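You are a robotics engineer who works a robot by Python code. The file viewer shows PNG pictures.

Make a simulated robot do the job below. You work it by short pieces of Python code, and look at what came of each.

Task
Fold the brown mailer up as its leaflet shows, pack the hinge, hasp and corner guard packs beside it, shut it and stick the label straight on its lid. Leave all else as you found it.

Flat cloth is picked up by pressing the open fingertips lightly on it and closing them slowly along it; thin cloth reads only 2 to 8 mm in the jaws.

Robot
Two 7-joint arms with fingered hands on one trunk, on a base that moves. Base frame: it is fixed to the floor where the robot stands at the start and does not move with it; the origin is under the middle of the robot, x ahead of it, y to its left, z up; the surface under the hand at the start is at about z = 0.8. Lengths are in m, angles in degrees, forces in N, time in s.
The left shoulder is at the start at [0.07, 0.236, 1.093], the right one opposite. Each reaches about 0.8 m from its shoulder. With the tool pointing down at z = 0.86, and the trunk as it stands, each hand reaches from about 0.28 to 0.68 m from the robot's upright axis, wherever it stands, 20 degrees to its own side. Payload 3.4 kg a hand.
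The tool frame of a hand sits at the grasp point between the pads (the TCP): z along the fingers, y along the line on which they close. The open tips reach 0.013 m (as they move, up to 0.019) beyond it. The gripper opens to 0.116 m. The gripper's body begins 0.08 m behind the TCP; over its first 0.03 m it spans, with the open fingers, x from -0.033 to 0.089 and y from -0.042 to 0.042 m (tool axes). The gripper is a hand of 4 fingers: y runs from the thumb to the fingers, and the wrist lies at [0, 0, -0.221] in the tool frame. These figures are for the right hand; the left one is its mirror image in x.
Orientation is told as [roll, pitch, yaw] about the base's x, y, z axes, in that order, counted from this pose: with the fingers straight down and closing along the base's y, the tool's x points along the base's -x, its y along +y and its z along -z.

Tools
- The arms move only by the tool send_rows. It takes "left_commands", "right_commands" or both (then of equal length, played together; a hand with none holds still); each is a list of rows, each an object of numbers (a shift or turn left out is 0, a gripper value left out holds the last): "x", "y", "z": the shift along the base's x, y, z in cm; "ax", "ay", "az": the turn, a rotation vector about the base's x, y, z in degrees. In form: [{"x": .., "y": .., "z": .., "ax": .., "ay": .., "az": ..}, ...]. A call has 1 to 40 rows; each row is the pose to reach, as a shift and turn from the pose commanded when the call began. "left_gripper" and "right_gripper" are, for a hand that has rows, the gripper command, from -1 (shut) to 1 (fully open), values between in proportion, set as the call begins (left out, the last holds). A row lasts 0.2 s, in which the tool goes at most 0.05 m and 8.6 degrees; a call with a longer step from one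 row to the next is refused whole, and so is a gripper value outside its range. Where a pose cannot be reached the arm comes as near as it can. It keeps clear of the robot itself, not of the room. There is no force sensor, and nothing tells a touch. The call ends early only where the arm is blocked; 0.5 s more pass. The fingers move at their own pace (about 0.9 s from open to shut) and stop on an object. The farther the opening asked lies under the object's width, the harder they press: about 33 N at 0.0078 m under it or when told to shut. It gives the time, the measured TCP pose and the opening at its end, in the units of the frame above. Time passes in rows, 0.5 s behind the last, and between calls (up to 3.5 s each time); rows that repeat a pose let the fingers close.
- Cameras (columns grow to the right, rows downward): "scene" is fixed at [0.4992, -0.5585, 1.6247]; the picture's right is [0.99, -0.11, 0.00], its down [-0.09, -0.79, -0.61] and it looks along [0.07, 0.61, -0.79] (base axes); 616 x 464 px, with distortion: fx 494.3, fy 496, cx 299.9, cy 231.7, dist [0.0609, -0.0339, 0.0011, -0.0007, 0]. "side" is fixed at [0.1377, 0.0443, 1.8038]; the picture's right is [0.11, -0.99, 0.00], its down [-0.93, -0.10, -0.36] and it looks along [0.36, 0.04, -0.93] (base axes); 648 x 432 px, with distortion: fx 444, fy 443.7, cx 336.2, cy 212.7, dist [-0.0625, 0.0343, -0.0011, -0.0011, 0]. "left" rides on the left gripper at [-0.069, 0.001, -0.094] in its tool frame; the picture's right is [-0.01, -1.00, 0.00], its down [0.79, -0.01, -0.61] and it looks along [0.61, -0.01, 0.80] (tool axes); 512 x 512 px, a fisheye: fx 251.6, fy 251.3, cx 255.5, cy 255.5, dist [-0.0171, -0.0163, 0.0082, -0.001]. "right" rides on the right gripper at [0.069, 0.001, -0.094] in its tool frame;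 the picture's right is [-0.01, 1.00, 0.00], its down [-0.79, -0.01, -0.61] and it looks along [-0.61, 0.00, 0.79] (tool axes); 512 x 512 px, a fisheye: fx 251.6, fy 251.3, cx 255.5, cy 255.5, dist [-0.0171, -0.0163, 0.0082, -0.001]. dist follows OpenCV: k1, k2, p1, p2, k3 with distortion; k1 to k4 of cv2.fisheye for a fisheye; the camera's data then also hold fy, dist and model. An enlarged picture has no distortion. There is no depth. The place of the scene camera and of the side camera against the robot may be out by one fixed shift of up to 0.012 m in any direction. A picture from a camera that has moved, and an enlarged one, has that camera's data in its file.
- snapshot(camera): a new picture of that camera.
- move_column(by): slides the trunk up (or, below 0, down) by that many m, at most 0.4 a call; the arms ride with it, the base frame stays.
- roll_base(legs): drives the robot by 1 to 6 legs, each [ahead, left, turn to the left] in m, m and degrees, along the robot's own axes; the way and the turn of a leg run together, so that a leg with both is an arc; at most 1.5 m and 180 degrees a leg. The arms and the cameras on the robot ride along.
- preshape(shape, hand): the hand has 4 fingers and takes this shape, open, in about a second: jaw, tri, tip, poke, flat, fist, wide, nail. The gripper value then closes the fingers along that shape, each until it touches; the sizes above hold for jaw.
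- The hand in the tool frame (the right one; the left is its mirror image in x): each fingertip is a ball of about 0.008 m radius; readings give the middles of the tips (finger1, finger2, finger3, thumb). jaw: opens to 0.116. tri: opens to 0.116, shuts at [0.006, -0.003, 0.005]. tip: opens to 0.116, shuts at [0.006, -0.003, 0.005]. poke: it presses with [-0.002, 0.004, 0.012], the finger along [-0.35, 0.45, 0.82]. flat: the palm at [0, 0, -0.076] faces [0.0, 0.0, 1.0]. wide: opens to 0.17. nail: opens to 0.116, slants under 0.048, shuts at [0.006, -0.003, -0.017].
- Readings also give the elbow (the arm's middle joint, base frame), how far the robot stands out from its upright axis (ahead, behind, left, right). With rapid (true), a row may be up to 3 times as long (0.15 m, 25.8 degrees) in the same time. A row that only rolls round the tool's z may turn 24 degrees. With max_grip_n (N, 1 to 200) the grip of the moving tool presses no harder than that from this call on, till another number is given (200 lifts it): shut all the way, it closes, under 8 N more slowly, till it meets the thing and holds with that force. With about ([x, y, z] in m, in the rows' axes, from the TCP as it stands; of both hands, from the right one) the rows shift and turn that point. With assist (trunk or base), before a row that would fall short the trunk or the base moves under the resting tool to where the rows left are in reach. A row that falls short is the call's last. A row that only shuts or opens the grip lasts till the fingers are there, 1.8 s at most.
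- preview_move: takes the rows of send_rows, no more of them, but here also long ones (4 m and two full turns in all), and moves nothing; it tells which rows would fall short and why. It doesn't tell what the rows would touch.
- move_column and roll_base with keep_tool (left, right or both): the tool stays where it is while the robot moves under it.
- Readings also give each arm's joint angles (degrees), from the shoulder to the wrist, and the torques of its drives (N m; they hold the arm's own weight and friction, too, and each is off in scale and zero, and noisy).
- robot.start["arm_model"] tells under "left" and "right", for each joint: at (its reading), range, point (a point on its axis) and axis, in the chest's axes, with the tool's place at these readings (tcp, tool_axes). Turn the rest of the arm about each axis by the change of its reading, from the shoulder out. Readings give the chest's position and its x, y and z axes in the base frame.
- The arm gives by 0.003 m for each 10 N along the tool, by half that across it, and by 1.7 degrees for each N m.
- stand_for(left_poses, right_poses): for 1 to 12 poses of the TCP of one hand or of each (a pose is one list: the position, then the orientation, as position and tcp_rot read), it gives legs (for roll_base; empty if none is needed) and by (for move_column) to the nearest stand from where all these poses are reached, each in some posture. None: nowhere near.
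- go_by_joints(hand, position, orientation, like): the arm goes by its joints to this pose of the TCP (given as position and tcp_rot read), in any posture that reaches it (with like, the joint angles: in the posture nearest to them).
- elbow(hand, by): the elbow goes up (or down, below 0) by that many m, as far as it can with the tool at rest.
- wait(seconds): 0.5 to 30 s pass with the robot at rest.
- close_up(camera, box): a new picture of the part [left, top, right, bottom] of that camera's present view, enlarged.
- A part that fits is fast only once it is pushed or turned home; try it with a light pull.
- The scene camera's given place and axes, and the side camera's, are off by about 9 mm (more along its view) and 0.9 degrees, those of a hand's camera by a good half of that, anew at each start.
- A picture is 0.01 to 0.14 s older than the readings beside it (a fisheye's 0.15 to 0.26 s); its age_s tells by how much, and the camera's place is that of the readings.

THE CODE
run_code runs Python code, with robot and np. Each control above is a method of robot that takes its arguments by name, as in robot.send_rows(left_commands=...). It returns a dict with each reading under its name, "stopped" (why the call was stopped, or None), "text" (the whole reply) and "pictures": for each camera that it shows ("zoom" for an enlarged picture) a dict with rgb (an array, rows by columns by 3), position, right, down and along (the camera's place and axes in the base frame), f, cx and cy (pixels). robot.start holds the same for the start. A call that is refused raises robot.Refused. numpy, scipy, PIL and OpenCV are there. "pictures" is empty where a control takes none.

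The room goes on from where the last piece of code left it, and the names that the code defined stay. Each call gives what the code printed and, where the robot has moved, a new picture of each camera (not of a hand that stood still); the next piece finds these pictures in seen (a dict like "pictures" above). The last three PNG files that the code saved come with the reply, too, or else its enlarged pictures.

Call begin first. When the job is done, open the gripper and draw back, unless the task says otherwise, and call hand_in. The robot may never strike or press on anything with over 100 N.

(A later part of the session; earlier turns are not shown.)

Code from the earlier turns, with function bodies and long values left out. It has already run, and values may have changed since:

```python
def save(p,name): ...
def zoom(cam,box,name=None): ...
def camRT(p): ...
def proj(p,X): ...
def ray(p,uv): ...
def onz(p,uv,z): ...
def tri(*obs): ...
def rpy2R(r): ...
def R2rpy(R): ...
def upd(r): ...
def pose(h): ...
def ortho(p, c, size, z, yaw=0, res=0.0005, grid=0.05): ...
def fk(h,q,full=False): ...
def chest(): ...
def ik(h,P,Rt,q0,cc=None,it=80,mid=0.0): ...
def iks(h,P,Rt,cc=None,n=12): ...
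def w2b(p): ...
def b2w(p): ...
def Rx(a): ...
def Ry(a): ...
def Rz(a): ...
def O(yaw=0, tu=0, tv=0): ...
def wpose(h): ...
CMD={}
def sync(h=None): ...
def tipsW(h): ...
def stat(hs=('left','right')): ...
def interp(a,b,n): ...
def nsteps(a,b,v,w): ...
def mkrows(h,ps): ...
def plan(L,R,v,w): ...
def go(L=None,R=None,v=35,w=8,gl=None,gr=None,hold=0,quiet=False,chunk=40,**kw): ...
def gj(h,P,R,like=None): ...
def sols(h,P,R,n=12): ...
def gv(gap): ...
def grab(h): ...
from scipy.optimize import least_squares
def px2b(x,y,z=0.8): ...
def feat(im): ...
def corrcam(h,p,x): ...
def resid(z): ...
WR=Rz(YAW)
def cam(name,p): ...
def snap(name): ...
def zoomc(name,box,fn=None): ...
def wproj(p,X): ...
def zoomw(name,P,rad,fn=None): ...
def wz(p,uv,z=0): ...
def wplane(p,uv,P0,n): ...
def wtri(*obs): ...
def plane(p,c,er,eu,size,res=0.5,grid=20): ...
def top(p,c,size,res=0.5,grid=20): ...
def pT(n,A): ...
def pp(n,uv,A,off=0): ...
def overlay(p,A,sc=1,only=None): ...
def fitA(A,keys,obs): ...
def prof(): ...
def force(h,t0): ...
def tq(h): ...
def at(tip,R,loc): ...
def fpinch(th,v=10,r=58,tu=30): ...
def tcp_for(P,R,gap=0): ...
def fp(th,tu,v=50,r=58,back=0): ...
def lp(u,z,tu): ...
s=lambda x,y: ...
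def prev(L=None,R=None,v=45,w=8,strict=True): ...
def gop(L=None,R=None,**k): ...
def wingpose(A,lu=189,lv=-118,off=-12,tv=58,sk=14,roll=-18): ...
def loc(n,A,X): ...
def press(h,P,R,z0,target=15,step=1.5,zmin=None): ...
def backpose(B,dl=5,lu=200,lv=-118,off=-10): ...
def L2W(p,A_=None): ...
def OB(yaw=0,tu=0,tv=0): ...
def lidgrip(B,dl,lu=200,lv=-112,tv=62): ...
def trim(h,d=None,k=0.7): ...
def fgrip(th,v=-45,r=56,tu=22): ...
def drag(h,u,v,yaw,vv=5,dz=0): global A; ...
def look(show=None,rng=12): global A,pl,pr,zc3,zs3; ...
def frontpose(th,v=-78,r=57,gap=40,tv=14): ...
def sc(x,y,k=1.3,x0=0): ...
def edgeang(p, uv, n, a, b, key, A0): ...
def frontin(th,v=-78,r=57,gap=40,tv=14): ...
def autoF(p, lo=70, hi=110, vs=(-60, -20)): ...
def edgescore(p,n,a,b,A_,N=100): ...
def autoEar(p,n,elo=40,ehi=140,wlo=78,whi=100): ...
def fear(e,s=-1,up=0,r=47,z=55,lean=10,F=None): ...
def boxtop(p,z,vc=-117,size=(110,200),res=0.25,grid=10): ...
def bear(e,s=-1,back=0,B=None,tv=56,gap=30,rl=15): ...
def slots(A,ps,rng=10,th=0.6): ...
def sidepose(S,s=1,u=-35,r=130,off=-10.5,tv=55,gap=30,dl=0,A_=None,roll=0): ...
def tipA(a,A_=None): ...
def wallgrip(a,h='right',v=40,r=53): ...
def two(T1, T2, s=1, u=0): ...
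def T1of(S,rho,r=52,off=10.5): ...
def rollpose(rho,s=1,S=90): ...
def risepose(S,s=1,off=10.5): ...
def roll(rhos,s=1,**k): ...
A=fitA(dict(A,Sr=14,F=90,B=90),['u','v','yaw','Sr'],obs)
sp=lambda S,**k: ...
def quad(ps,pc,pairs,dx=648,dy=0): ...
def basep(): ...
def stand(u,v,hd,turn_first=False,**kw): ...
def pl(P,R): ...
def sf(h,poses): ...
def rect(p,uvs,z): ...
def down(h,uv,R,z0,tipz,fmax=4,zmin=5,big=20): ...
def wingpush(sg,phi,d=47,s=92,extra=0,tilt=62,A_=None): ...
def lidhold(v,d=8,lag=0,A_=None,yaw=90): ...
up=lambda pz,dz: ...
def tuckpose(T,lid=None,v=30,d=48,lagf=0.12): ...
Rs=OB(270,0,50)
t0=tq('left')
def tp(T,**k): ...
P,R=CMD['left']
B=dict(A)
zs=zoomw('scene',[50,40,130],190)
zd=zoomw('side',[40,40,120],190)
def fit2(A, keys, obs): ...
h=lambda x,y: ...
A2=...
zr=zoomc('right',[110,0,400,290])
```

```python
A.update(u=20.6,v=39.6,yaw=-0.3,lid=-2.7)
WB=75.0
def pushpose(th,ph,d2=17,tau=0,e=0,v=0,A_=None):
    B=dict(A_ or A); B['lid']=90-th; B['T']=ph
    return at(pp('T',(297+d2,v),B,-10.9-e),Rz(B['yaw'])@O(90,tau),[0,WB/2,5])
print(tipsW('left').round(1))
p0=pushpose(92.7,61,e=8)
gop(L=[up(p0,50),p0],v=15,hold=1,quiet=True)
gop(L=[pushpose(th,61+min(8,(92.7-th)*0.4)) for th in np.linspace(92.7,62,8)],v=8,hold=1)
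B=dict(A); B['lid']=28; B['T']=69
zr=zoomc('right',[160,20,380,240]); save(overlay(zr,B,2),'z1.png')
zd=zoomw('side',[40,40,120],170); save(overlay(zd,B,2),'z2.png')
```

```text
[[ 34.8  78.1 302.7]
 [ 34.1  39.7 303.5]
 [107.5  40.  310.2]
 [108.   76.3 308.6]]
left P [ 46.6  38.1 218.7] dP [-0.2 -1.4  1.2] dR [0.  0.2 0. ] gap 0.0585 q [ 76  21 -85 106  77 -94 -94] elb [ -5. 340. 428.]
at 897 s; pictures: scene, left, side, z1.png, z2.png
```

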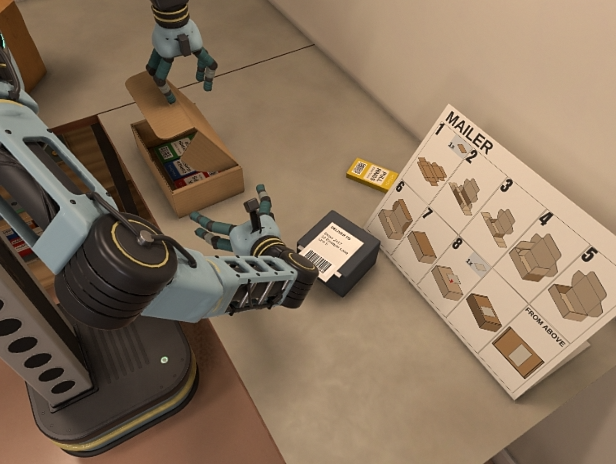

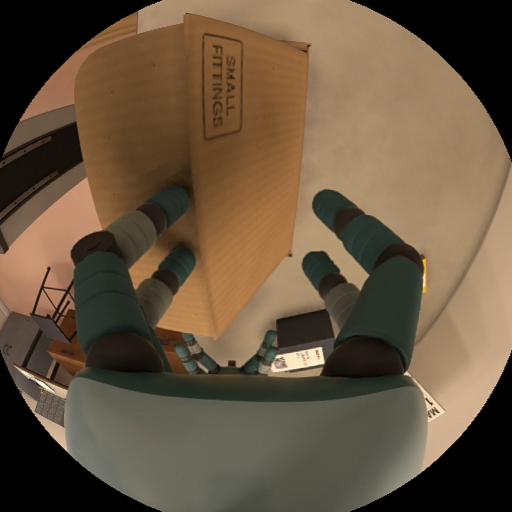

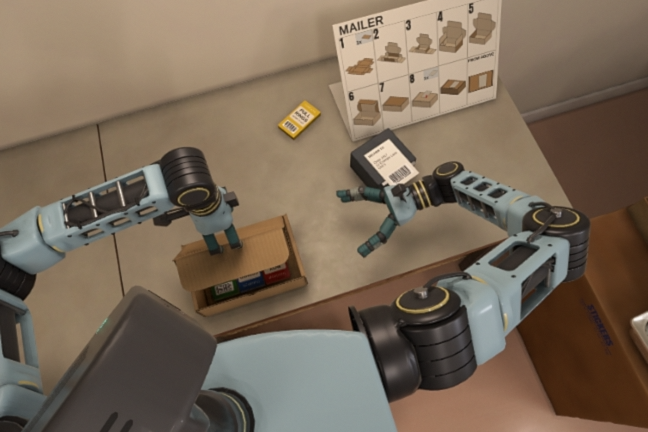

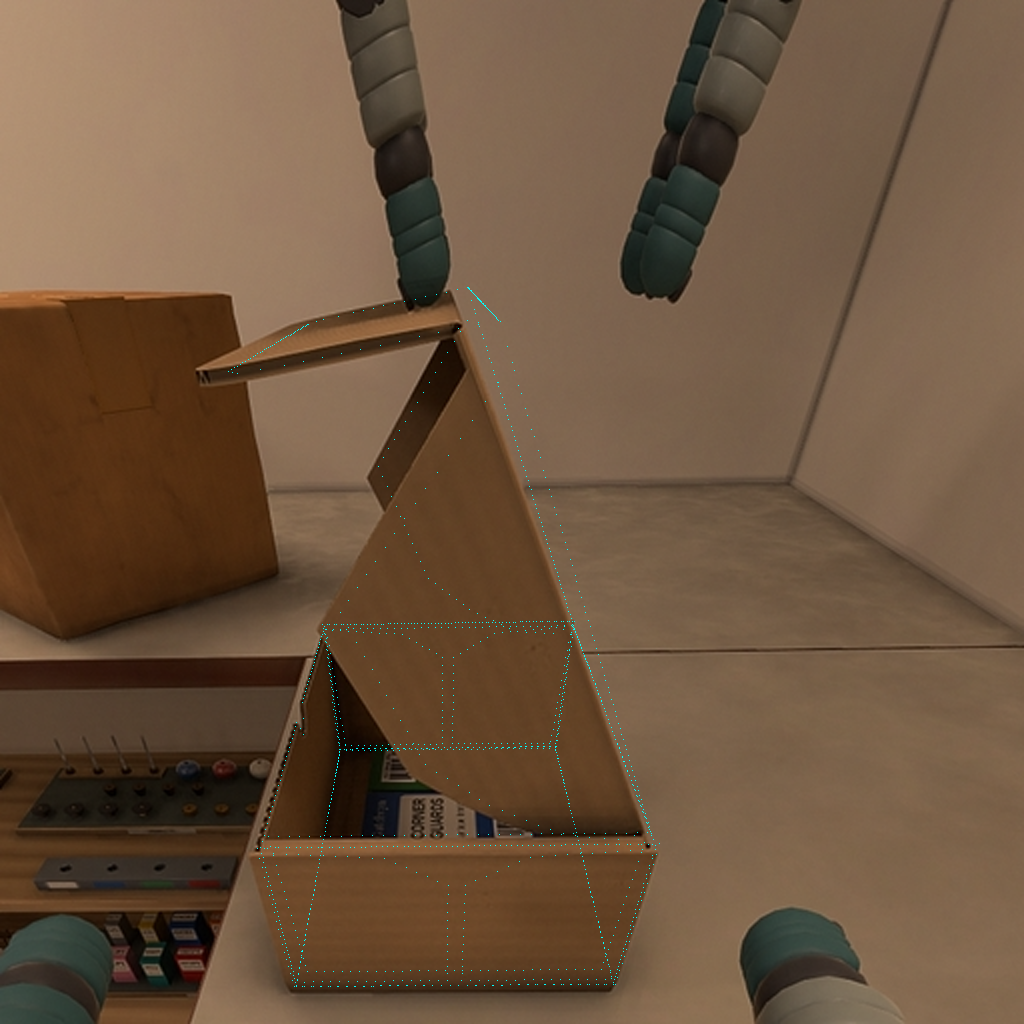

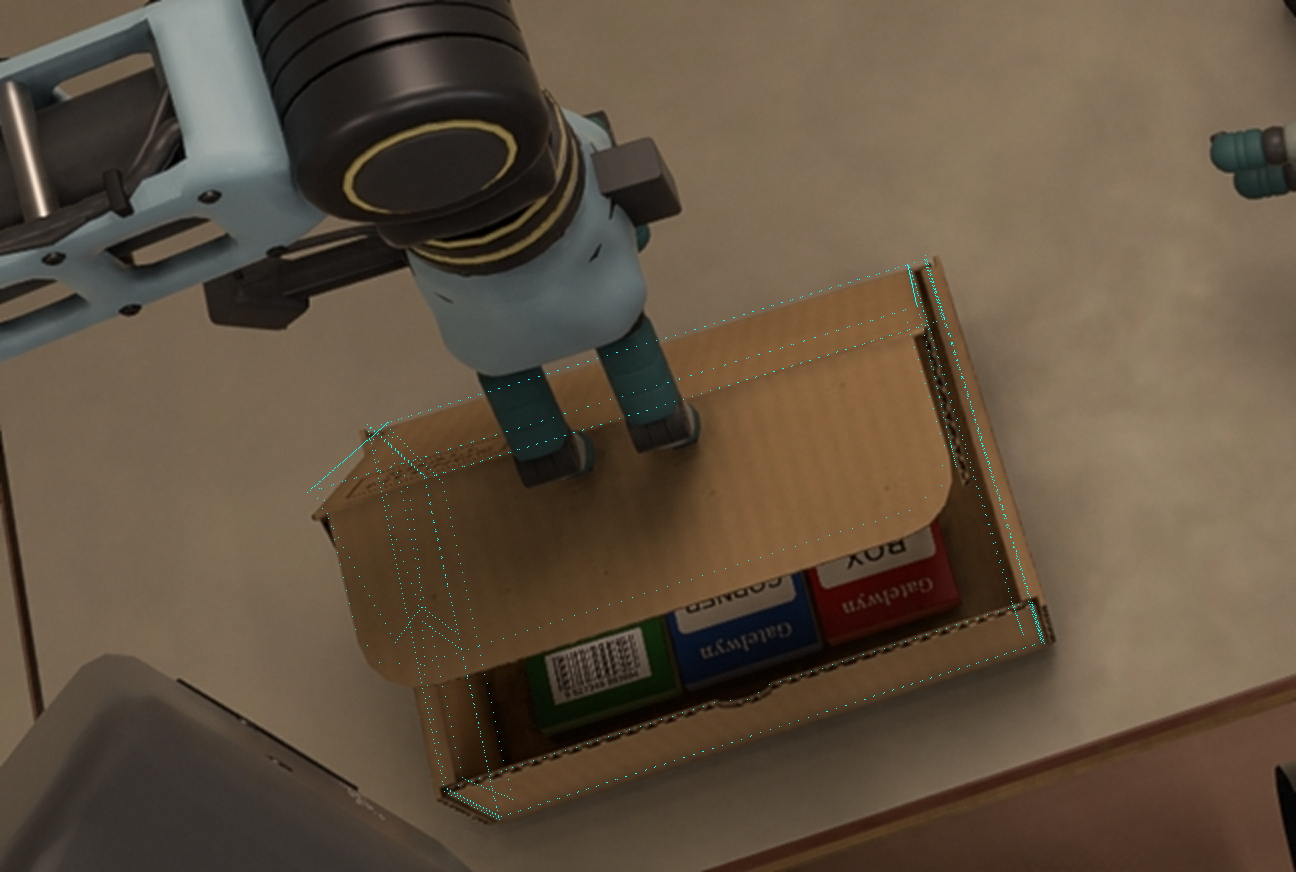

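```python
A2=fit2(B,['B','lid','T'],[(zr,h(459,327),'lid',(297,-109),-1.3),(zr,h(200,377),'T',(366,-90),-1.3),(zr,h(646,846),'B',(150,-112),-1.3),(zd,h(924,331),'lid',(297,-109),-1.3),(zd,h(316,517),'lid',(297,109),-1.3),(zr,h(319,629),'Wr',(268,-174),-1.3)])
print(loc('T',A2,tipsW('left')))
gop(L=[pushpose(th,67,d2=20,tau=2,e=0.7) for th in np.linspace(58,43,6)],v=6,hold=1)
B=dict(A2); B['lid']=90-43-(A2['B']-90); B['T']=67
zr=zoomc('right',[170,50,360,240]); save(overlay(zr,B,2),'z1.png')
zd=zoomw('side',[30,40,110],160); save(overlay(zd,B,2),'z2.png')
```

```text
{'B': 93.6, 'lid': 26.1, 'T': 67.3} res mm [ 2.3  2.1 -3.4  1.  -1.1 -2.9 -0.6 -1.8 -1.4 -1.5 -0.4 -0.4]
[[304.2  17.6 -13.4]
 [306.3 -20.3 -13.3]
 [231.6 -20.3  -5.2]
 [231.5  16.   -3.7]]
left P [  4.1  37.9 183.7] dP [ 0.7 -1.8  0.7] dR [-0. -0.  0.] gap 0.0588 q [ 72  22 -90 115  70 -91 -86] elb [-12. 348. 414.]
at 900 s; pictures: scene, left, side, z1.png, z2.png
```

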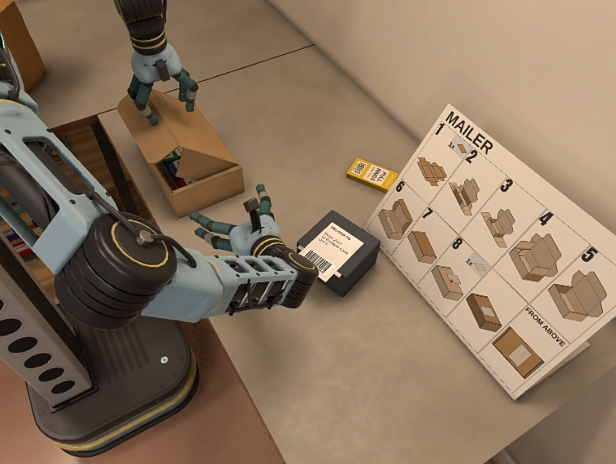

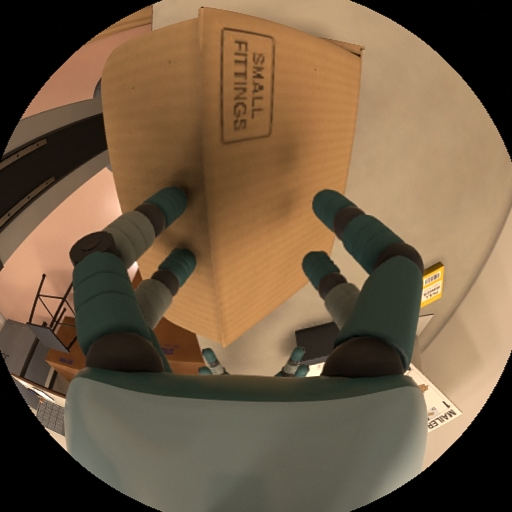

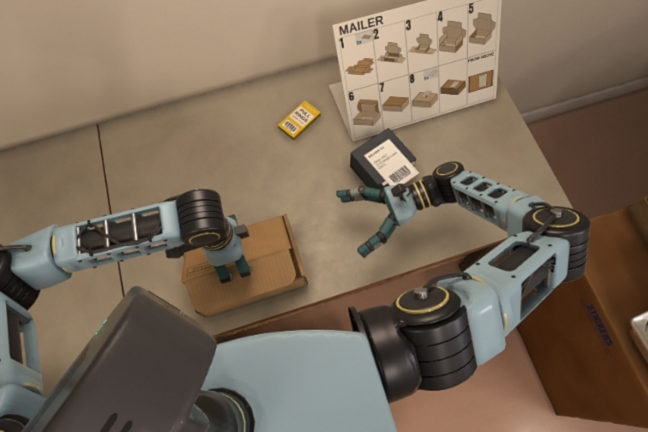

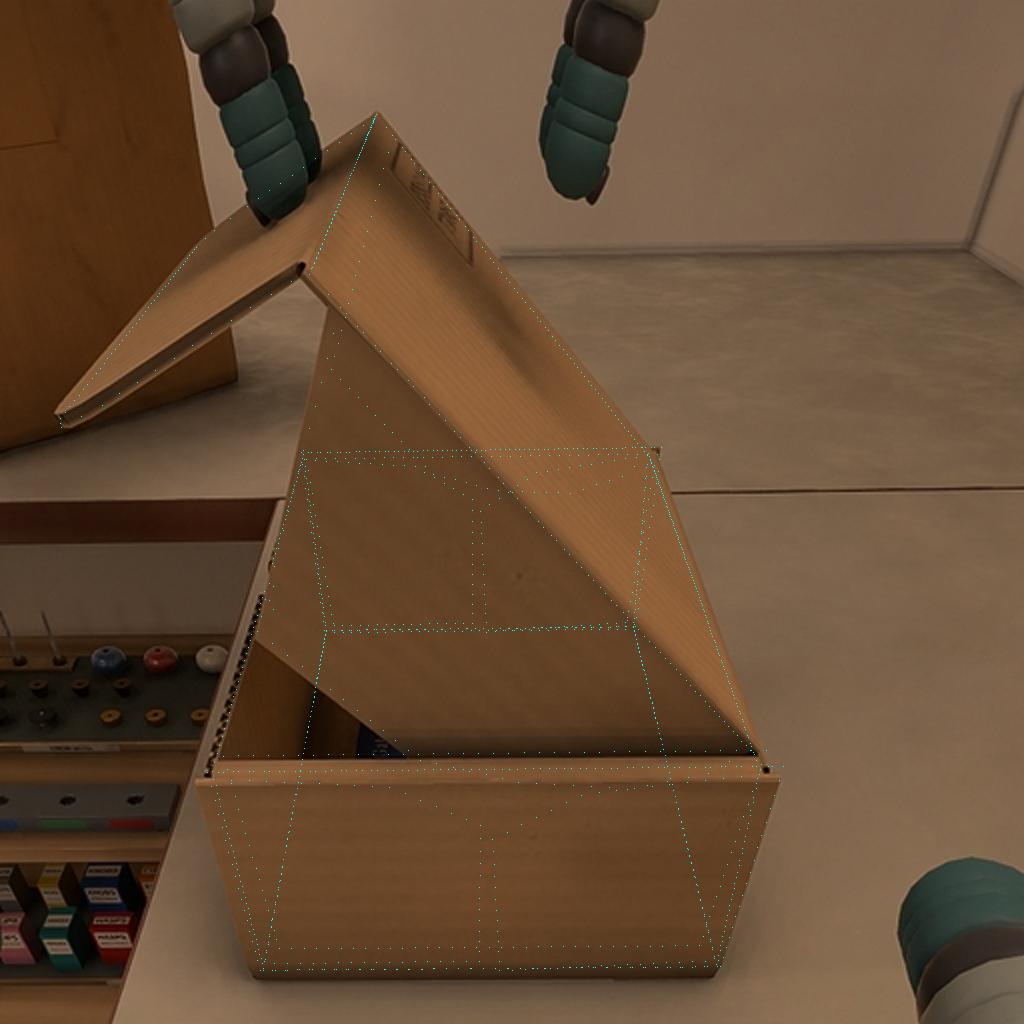

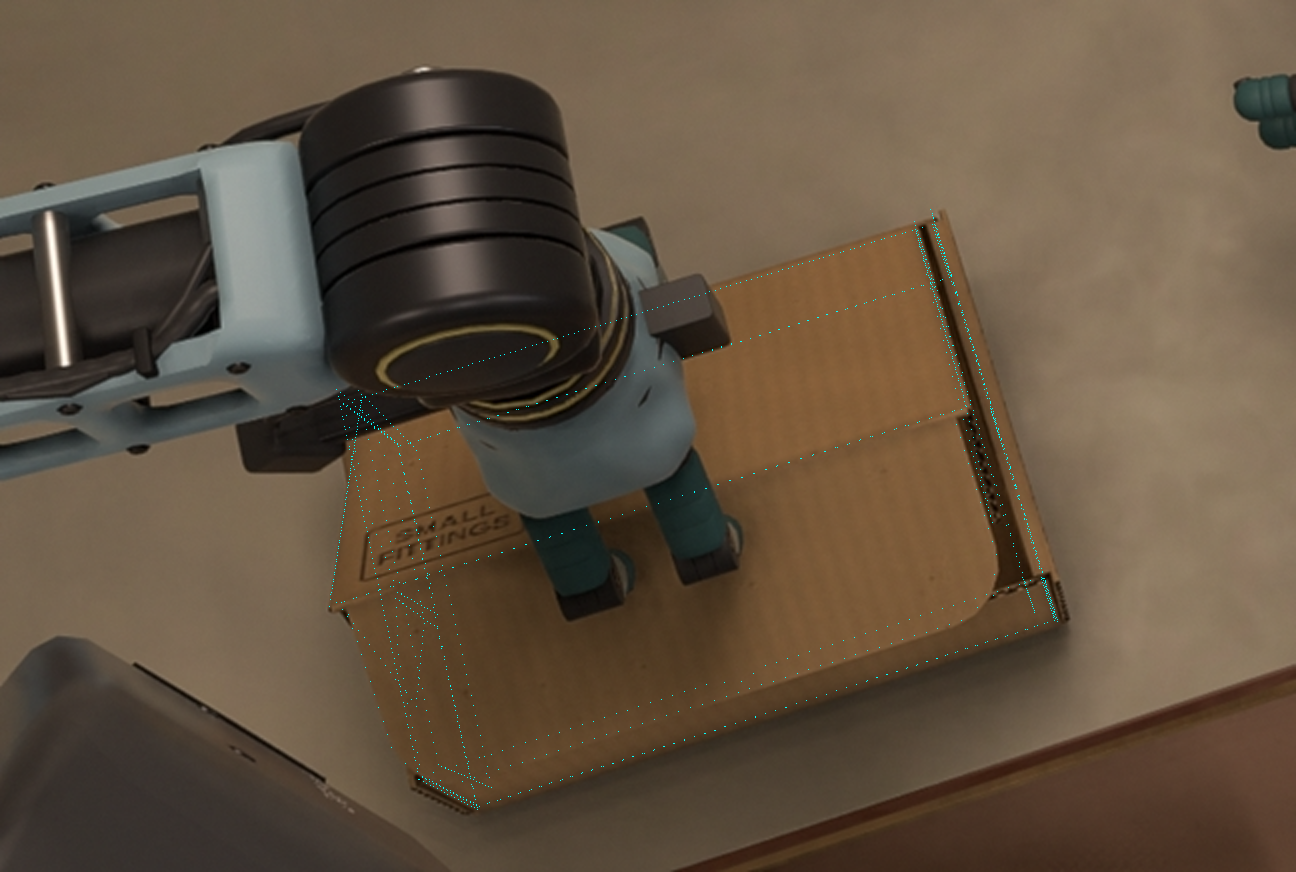

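```python
A2=fit2(B,['u','B','lid','T'],[(zr,h(302,268),'lid',(297,-109),-1.3),(zr,h(60,417),'T',(366,-90),-1.3),(zr,h(765,769),'B',(150,-114),-1.3),(zr,h(208,774),'F',(-151,-116),-1.3),(zd,h(968,409),'lid',(297,-109),-1.3),(zd,h(331,608),'lid',(297,109),-1.3)])
print(loc('T',A2,tipsW('left')))
Ra=OB(90,0,25); ub=A['u']+77.7+74
gop(R=[([30,-240,190],O(-50,0,50)),([120,-200,190],O(20,0,25)),([ub+12,-100,140],Ra),([ub+10,38,110],Ra),([ub+8,38,56],Ra)],v=25,hold=1); print(tipsW('right').round(1))
zr=zoomc('right',[250,100,512,362],'z1.png')
```

```text
{'u': 20.9, 'B': 94.2, 'lid': 43.0, 'T': 67.5} res mm [ 1.7  0.3 -2.9  2.  -1.3 -1.4 -0.1 -1.  -0.9 -1.3 -1.2 -1.3]
[[311.3  17.9 -11. ]
 [311.6 -20.6 -10.5]
 [241.7 -20.6  17.3]
 [242.   15.7  18.8]]
right P [181.5  38.4  56. ] dP [ 1.2  0.4 -0. ] dR [0.2 0.1 0.1] gap 0.1156 q [  55   15  -76   61   79  -60 -143] elb [ -49. -241.  341.]
[[115.   23.3  43.9]
 [115.1  57.7  60.1]
 [247.   57.5  60. ]
 [246.5  23.8  43.9]]
at 909 s; pictures: scene, right, side, z1.png
```

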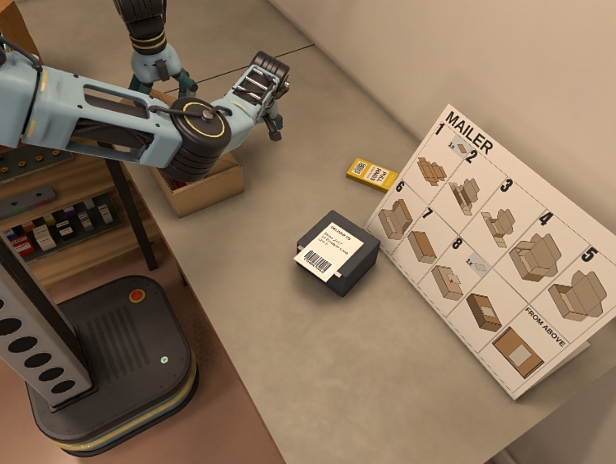

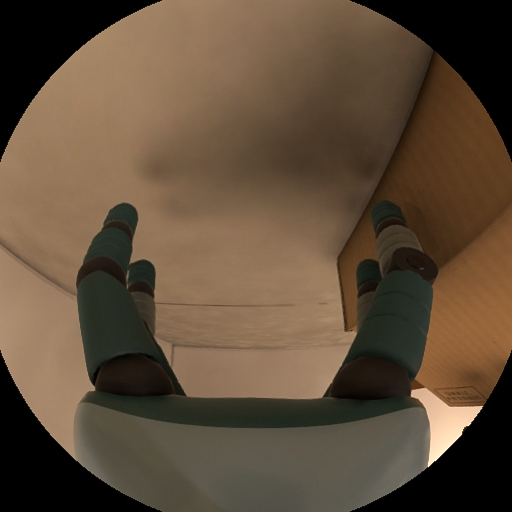

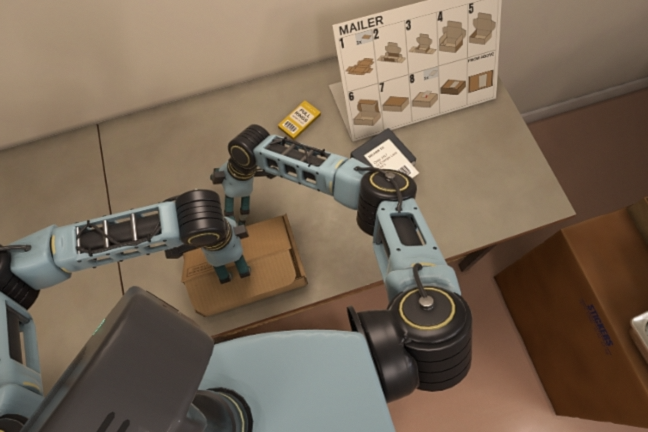

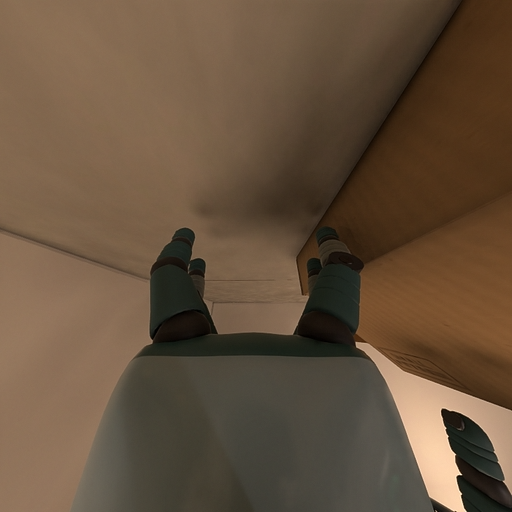

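```python
A.update(u=20.9,B=93.5,T=67.5)
def vgrip(th,ph,d2,A_=None,e1=0,e2=0,w=None,v=0):
    w=w or WB
    B=dict(A_ or A); B['lid']=90-th-(B['B']-90); B['T']=ph
    P2=pp('T',(297+d2,v),B,-10.9-e2); Rl,t=pT('lid',B); q=(P2-t)@Rl
    dz=-11.3-e1-q[2]; s=q[0]-np.sqrt(w*w-dz*dz); P1=pp('lid',(s,v),B,-11.3-e1)
    d=Rz(-B['yaw'])@(P1-P2); tau=np.degrees(np.arctan2(d[2],d[0]))
    vgrip.info=(round(tau,1),round(s-150),P2.round(1),P1.round(1),loc('base',B,pp('T',(366,0),B,-2.7)))
    return at((P1+P2)/2,Rz(B['yaw'])@O(90,tau),[0,0,5])
for a in [(34,72,25),(33,80,32),(33,95,36),(32,108,38),(27,108,38),(22,106,36),(18,103,32)]:
    vgrip(*a); print(a,vgrip.info)
Ra=OB(90,-4,25)
gop(R=([172.5,38,46],Ra),v=5,hold=1); print(tipsW('right').round(1))
gop(L=[pushpose(40,68,d2=19,tau=3),pushpose(37,70,d2=22,tau=3),vgrip(34,73,25,e1=3)],v=4,hold=1); print(tipsW('left').round(1))
B=dict(A); B['lid']=90-34-3.5; B['T']=73
zd=zoomw('side',[10,40,100],150); save(overlay(zd,B,2),'z2.png')
zl=snap('left'); save(overlay(zl,B,2),'z1.png')
```

```text
(34, 72, 25) (np.float64(-9.0), 97, array([-55.9,  40. , 149.3]), array([ 18.2,  39.6, 137.5]), array([-106.4,    0. ,  115.7]))
(33, 80, 32) (np.float64(0.1), 100, array([-60.7,  40. , 138. ]), array([ 14.3,  39.6, 138. ]), array([-100.8,   -0. ,  105.3]))
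(33, 95, 36) (np.float64(6.9), 97, array([-57.4,  40. , 127.3]), array([ 17. ,  39.6, 136.3]), array([-86.6,  -0. ,  94.3]))
(32, 108, 38) (np.float64(10.6), 90, array([-52. ,  40. , 117.5]), array([ 21.7,  39.6, 131.4]), array([-72.5,  -0. ,  85.5]))
(27, 108, 38) (np.float64(15.6), 90, array([-55.3,  40. , 104.8]), array([ 16.9,  39.6, 125. ]), array([-73. ,  -0. ,  72.9]))
(22, 106, 36) (np.float64(18.7), 91, array([-58.5,  40. ,  94.3]), array([ 12.5,  39.6, 118.3]), array([-74.7,  -0. ,  60.6]))
(18, 103, 32) (np.float64(18.8), 90, array([-61.1,  40. ,  88.4]), array([  9.9,  39.7, 112.5]), array([-77. ,   0. ,  50.8]))
right P [172.6  37.7  47.3] dP [ 0.1 -0.3  1.3] dR [ 0.3 -0.2 -0.1] gap 0.1156 q [  55   13  -76   56   81  -62 -145] elb [ -46. -231.  337.]
[[105.4  22.9  39.6]
 [106.7  57.3  55.7]
 [238.3  56.5  47.1]
 [236.6  22.8  31. ]]
left P [-18.1  39.6 150.1] dP [-0.1 -0.2  0.4] dR [-0.4  0.1 -0.3] gap 0.0591 q [ 68  21 -91 110  73 -88 -90] elb [-21. 345. 388.]
[[-56.   59.8 150.2]
 [-56.8  21.3 149.4]
 [ 17.9  20.3 142.3]
 [ 18.4  56.6 140.5]]
at 914 s; pictures: scene, right, left, side, z2.png, z1.png
```

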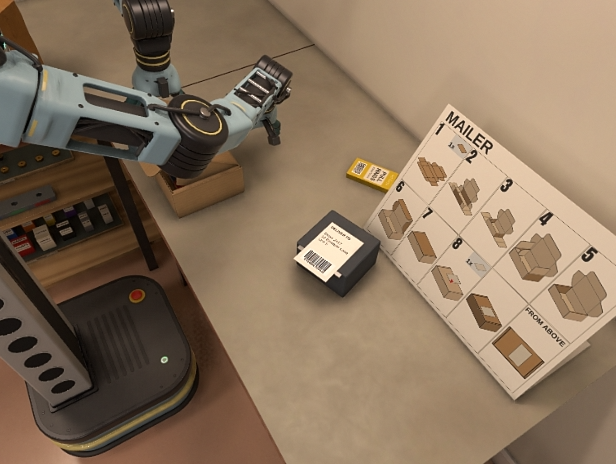

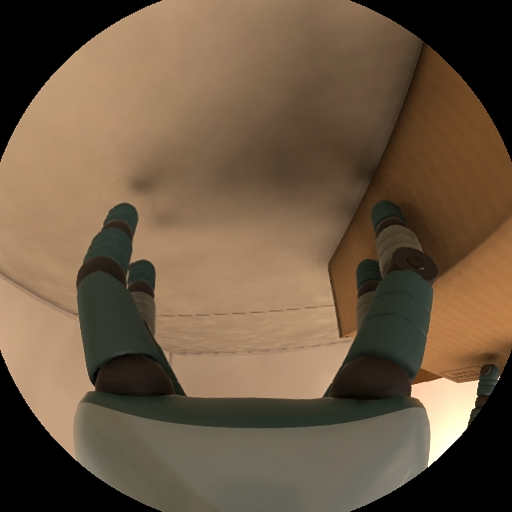

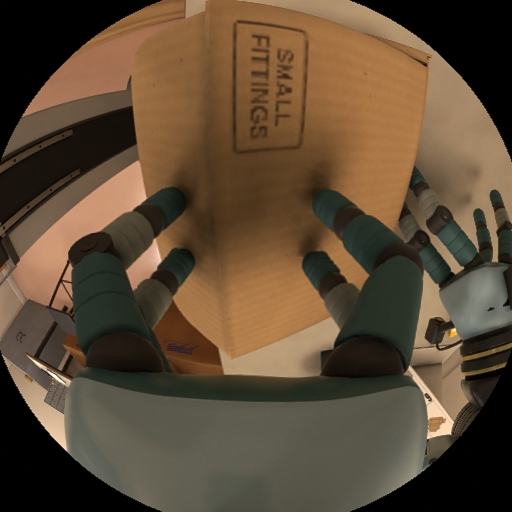

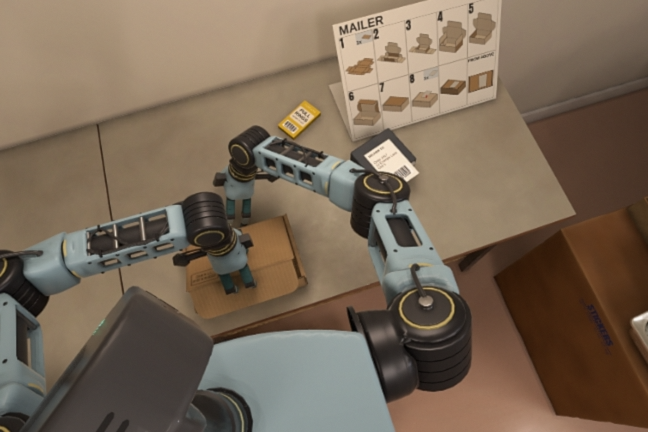

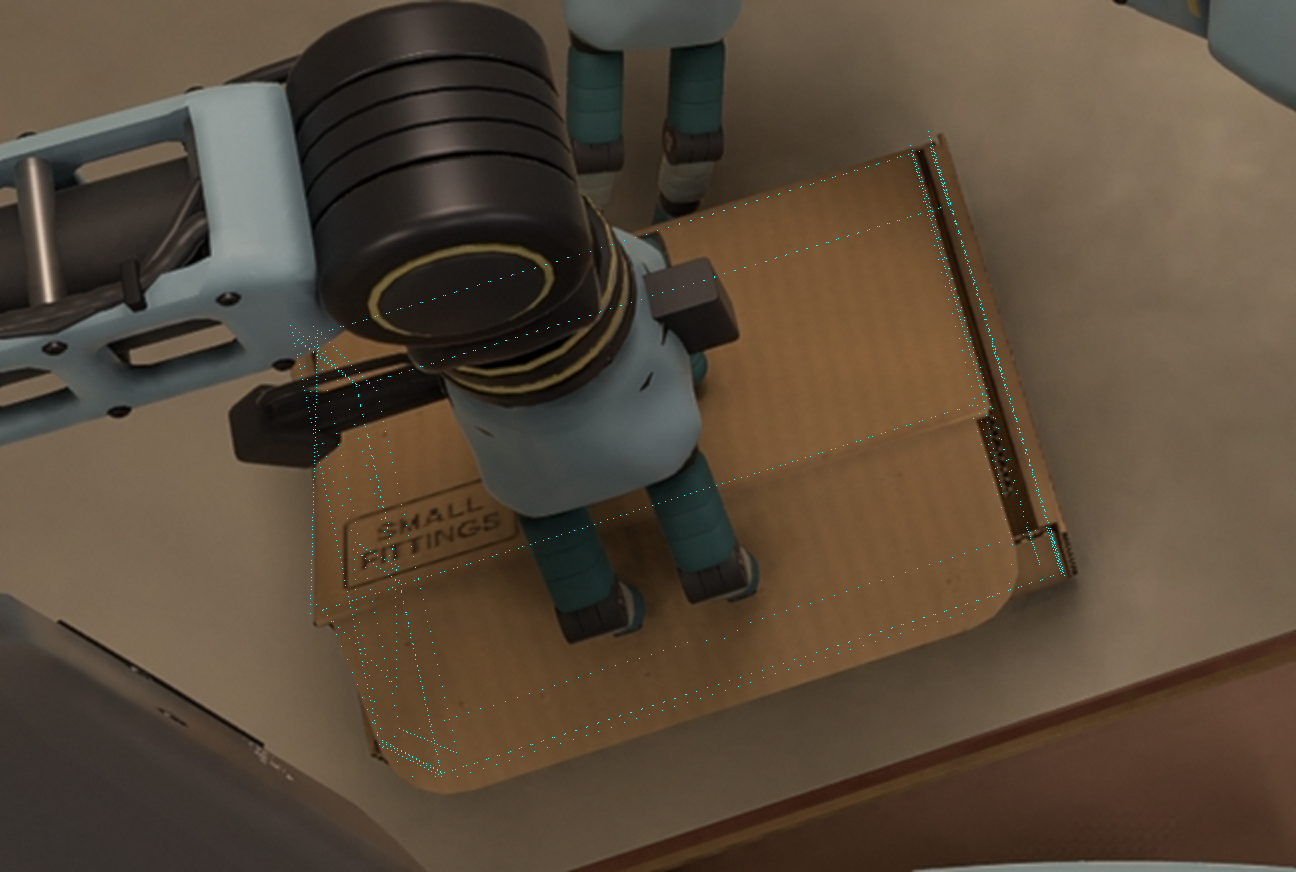

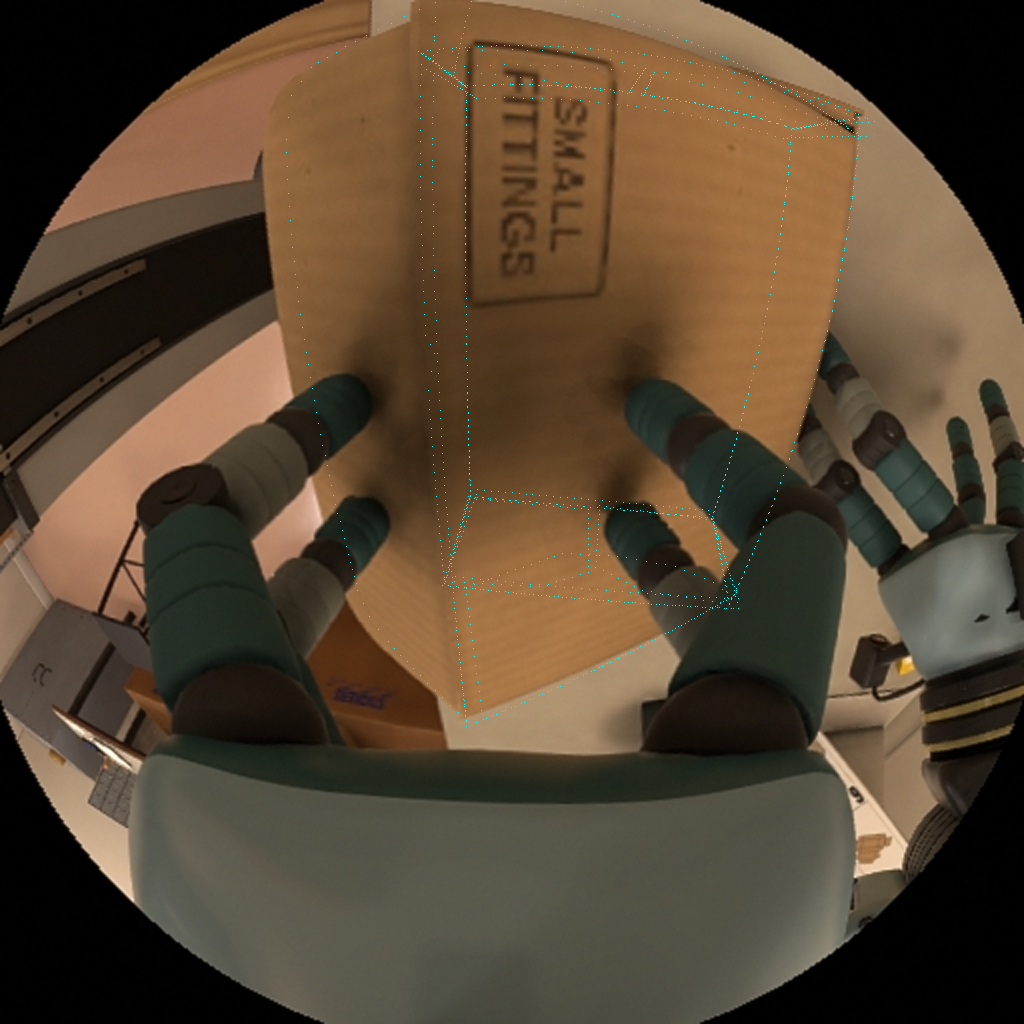

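```python
t0=tq('left'); tr0=tq('right')
gop(L=[vgrip(34,69,d,e1=3) for d in (28,33,38)],v=4,hold=1,quiet=True); print(vgrip.info)
gop(L=[vgrip(34,ph,38,e1=2.5) for ph in np.linspace(73,94,7)],v=3,hold=1); print(vgrip.info,tipsW('left').round(1),force('left',t0).round(1),force('right',tr0).round(1),tipsW('right').round(1))
B=dict(A); B['lid']=90-33-3.5; B['T']=90
zd=zoomw('side',[10,40,100],150); save(overlay(zd,B,2),'z2.png')
zl=snap('left'); save(overlay(zl,B,2),'z1.png')
```

```text
(np.float64(3.7), 111, array([-66.9,  40.1, 143.2]), array([  8. ,  39.7, 148. ]), array([-108.5,   -0. ,  118.7]))
left P [-23.3  39.1 141.9] dP [-1.3 -0.8  1.6] dR [0.  0.3 0.2] gap 0.059 q [ 70  20 -99 120  55 -89 -76] elb [-17. 340. 392.]
(np.float64(10.4), 102, array([-57.9,  40. , 128.6]), array([ 15.8,  39.6, 142.1]), array([-87.2,  -0. ,  97.7])) [[-60.2  57.8 130. ]
 [-60.   20.4 130.2]
 [ 13.6  20.1 144.5]
 [ 14.2  56.4 143.1]] [-0.7 -1.9 -0.4] [ 1.6  1.2 -0.7] [[106.6  22.8  39.1]
 [106.3  57.3  55.7]
 [237.9  57.   47. ]
 [236.3  23.2  31. ]]
at 917 s; pictures: scene, left, side, z2.png, z1.png
```

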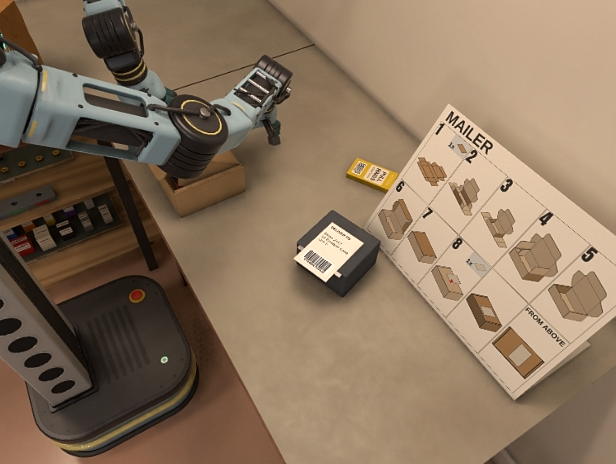

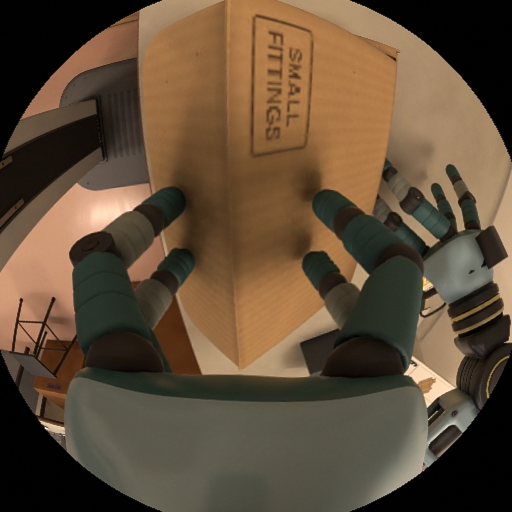

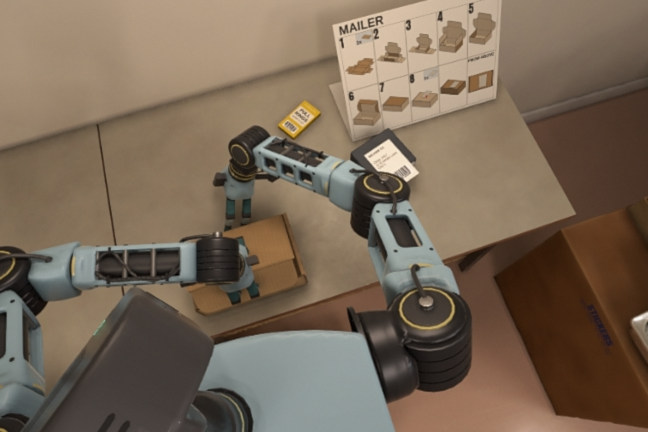

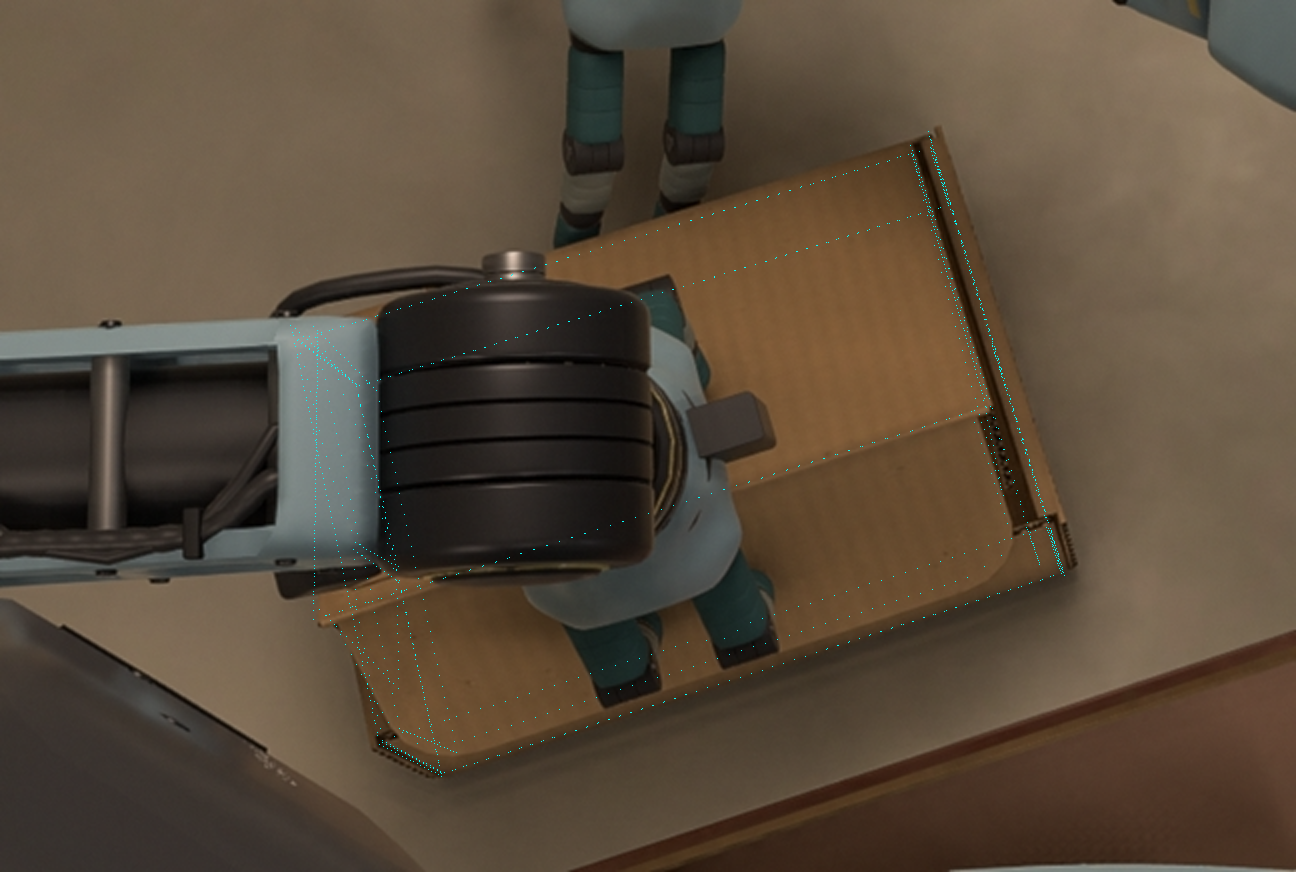

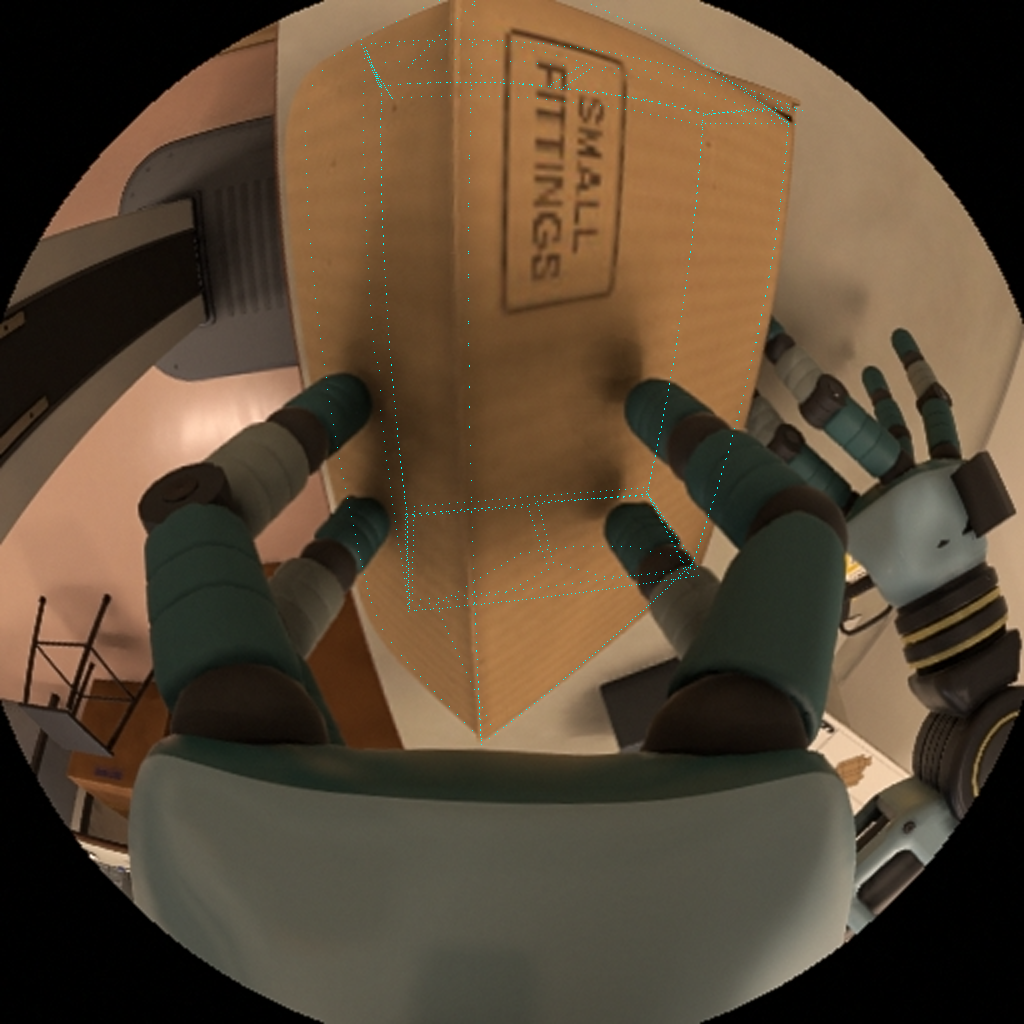

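```python
def fit3(A,keys,obs,prior=None):
    # obs: (picture, uv, panel, a, b or None, off)
    def one(p,uv,n,a,b,o,B):
        uv=np.array(uv,float)
        if b is None:
            X=pp(n,a,B,o); return (wproj(p,X)[0]-uv)*np.linalg.norm(w2b(X)-p['position'])*1000/p['f']
        oo,d=ray(p,uv); oo=b2w(oo); d=WR.T@d; Xa,Xb=pp(n,a,B,o),pp(n,b,B,o); nn=np.cross(d,Xb-Xa); nn/=np.linalg.norm(nn)
        return np.array([(Xa-oo)@nn])
    def f(x):
        B=dict(A); B.update(zip(keys,x)); r=[one(*o,B) for o in obs]
        if prior: r.append(np.array([(B[k]-A[k])/s for k,s in prior.items()]))
        return np.concatenate(r)
    s=least_squares(f,[A.get(k,0) for k in keys]); B=dict(A); B.update({k:round(float(x),1) for k,x in zip(keys,s.x)})
    print({k:B[k] for k in keys},'theta',round(180-B['B']-B['lid'],1),'res',s.fun.round(1))
    print(' tuck tip (outer) local',loc('base',B,pp('T',(366,0),B,-2.7))); return B
TE=((366,-86),(366,86)); CR=((297,-104),(297,104))
A2=fit3(B,['u','v','yaw','B','lid','T'],[(zd,h(988,410),'lid',(297,-109),None,-2),(zd,h(320,624),'lid',(297,109),None,-2),(zd,h(1052,519),'F',(-151,-116),None,-1.3),(zd,h(378,736),'F',(-151,116),None,-1.3),
 (zd,h(900,603),'T',*TE,-2.7),(zd,h(520,738),'T',*TE,-2.7),(zd,h(800,176),'lid',(150,-100),(150,100),-2.7),
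 (zl,h(288,200),'T',*TE,-2.7),(zl,h(309,390),'T',*TE,-2.7),(zl,h(457,100),'lid',*CR,-2.7),(zl,h(463,400),'lid',*CR,-2.7),(zl,h(770,300),'lid',(150,-100),(150,100),-2.7)])
print(loc('T',A2,tipsW('left')),loc('lid',A2,tipsW('left')))
```

```text
{'u': 23.7, 'v': 39.3, 'yaw': 0.2, 'B': 95.6, 'lid': 52.9, 'T': 88.2} theta 31.5 res [ 0.1 -1.1 -0.6  0.1 -2.  -0.2  2.1  0.4 -2.8 -0.1 -0.7  0.6  1.5  0.6  0.1 -0.3]
 tuck tip (outer) local [-96.7   0.   94.3]
[[329.1  18.8 -11.6]
 [328.9 -18.6 -11.6]
 [276.5 -19.2  42. ]
 [277.3  17.1  43.4]] [[309.6  18.8  31.7]
 [309.6 -18.6  31.5]
 [254.3 -19.2 -19.2]
 [253.   17.1 -18.3]]
at 917 s; pictures: none, as the robot has not moved
```

```python
A.update({k:A2[k] for k in('u','v','B','lid','T')}); A['yaw']=0.0
off=np.array([2.0,0,-1.2]); sh=lambda pz,o:(pz[0]+o,pz[1])
path=[sh(vgrip(32,ph,33,e1=3,e2=0.5),off) for ph in np.linspace(93,111,6)]; print(vgrip.info)
gop(L=path,v=3,hold=1); print(tipsW('left').round(1),force('left',t0).round(1),force('right',tr0).round(1))
B=dict(A); B['lid']=180-32-B['B']; B['T']=109
zd=zoomw('side',[0,40,100],150); save(overlay(zd,B,2),'z2.png')
zl=snap('left'); save(overlay(zl,B,2),'z1.png')
```

```text
(np.float64(9.0), 89, array([-49.7,  39.3, 121.3]), array([ 24.4,  39.3, 133. ]), array([-71.7,   0. ,  84.3]))
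left P [-12.9  39.1 130.7] dP [-1.5 -0.2 -0.2] dR [-0.1  0.4 -0.1] gap 0.0591 q [ 69  20 -99 117  56 -86 -78] elb [-13. 340. 391.]
[[-50.2  57.8 119.8]
 [-50.   20.4 120. ]
 [ 24.   20.1 132.4]
 [ 24.6  56.4 130.9]] [-3.4 -0.5  0.3] [ 3.8  0.8 -0.2]
at 920 s; pictures: scene, left, side, z2.png, z1.png
```

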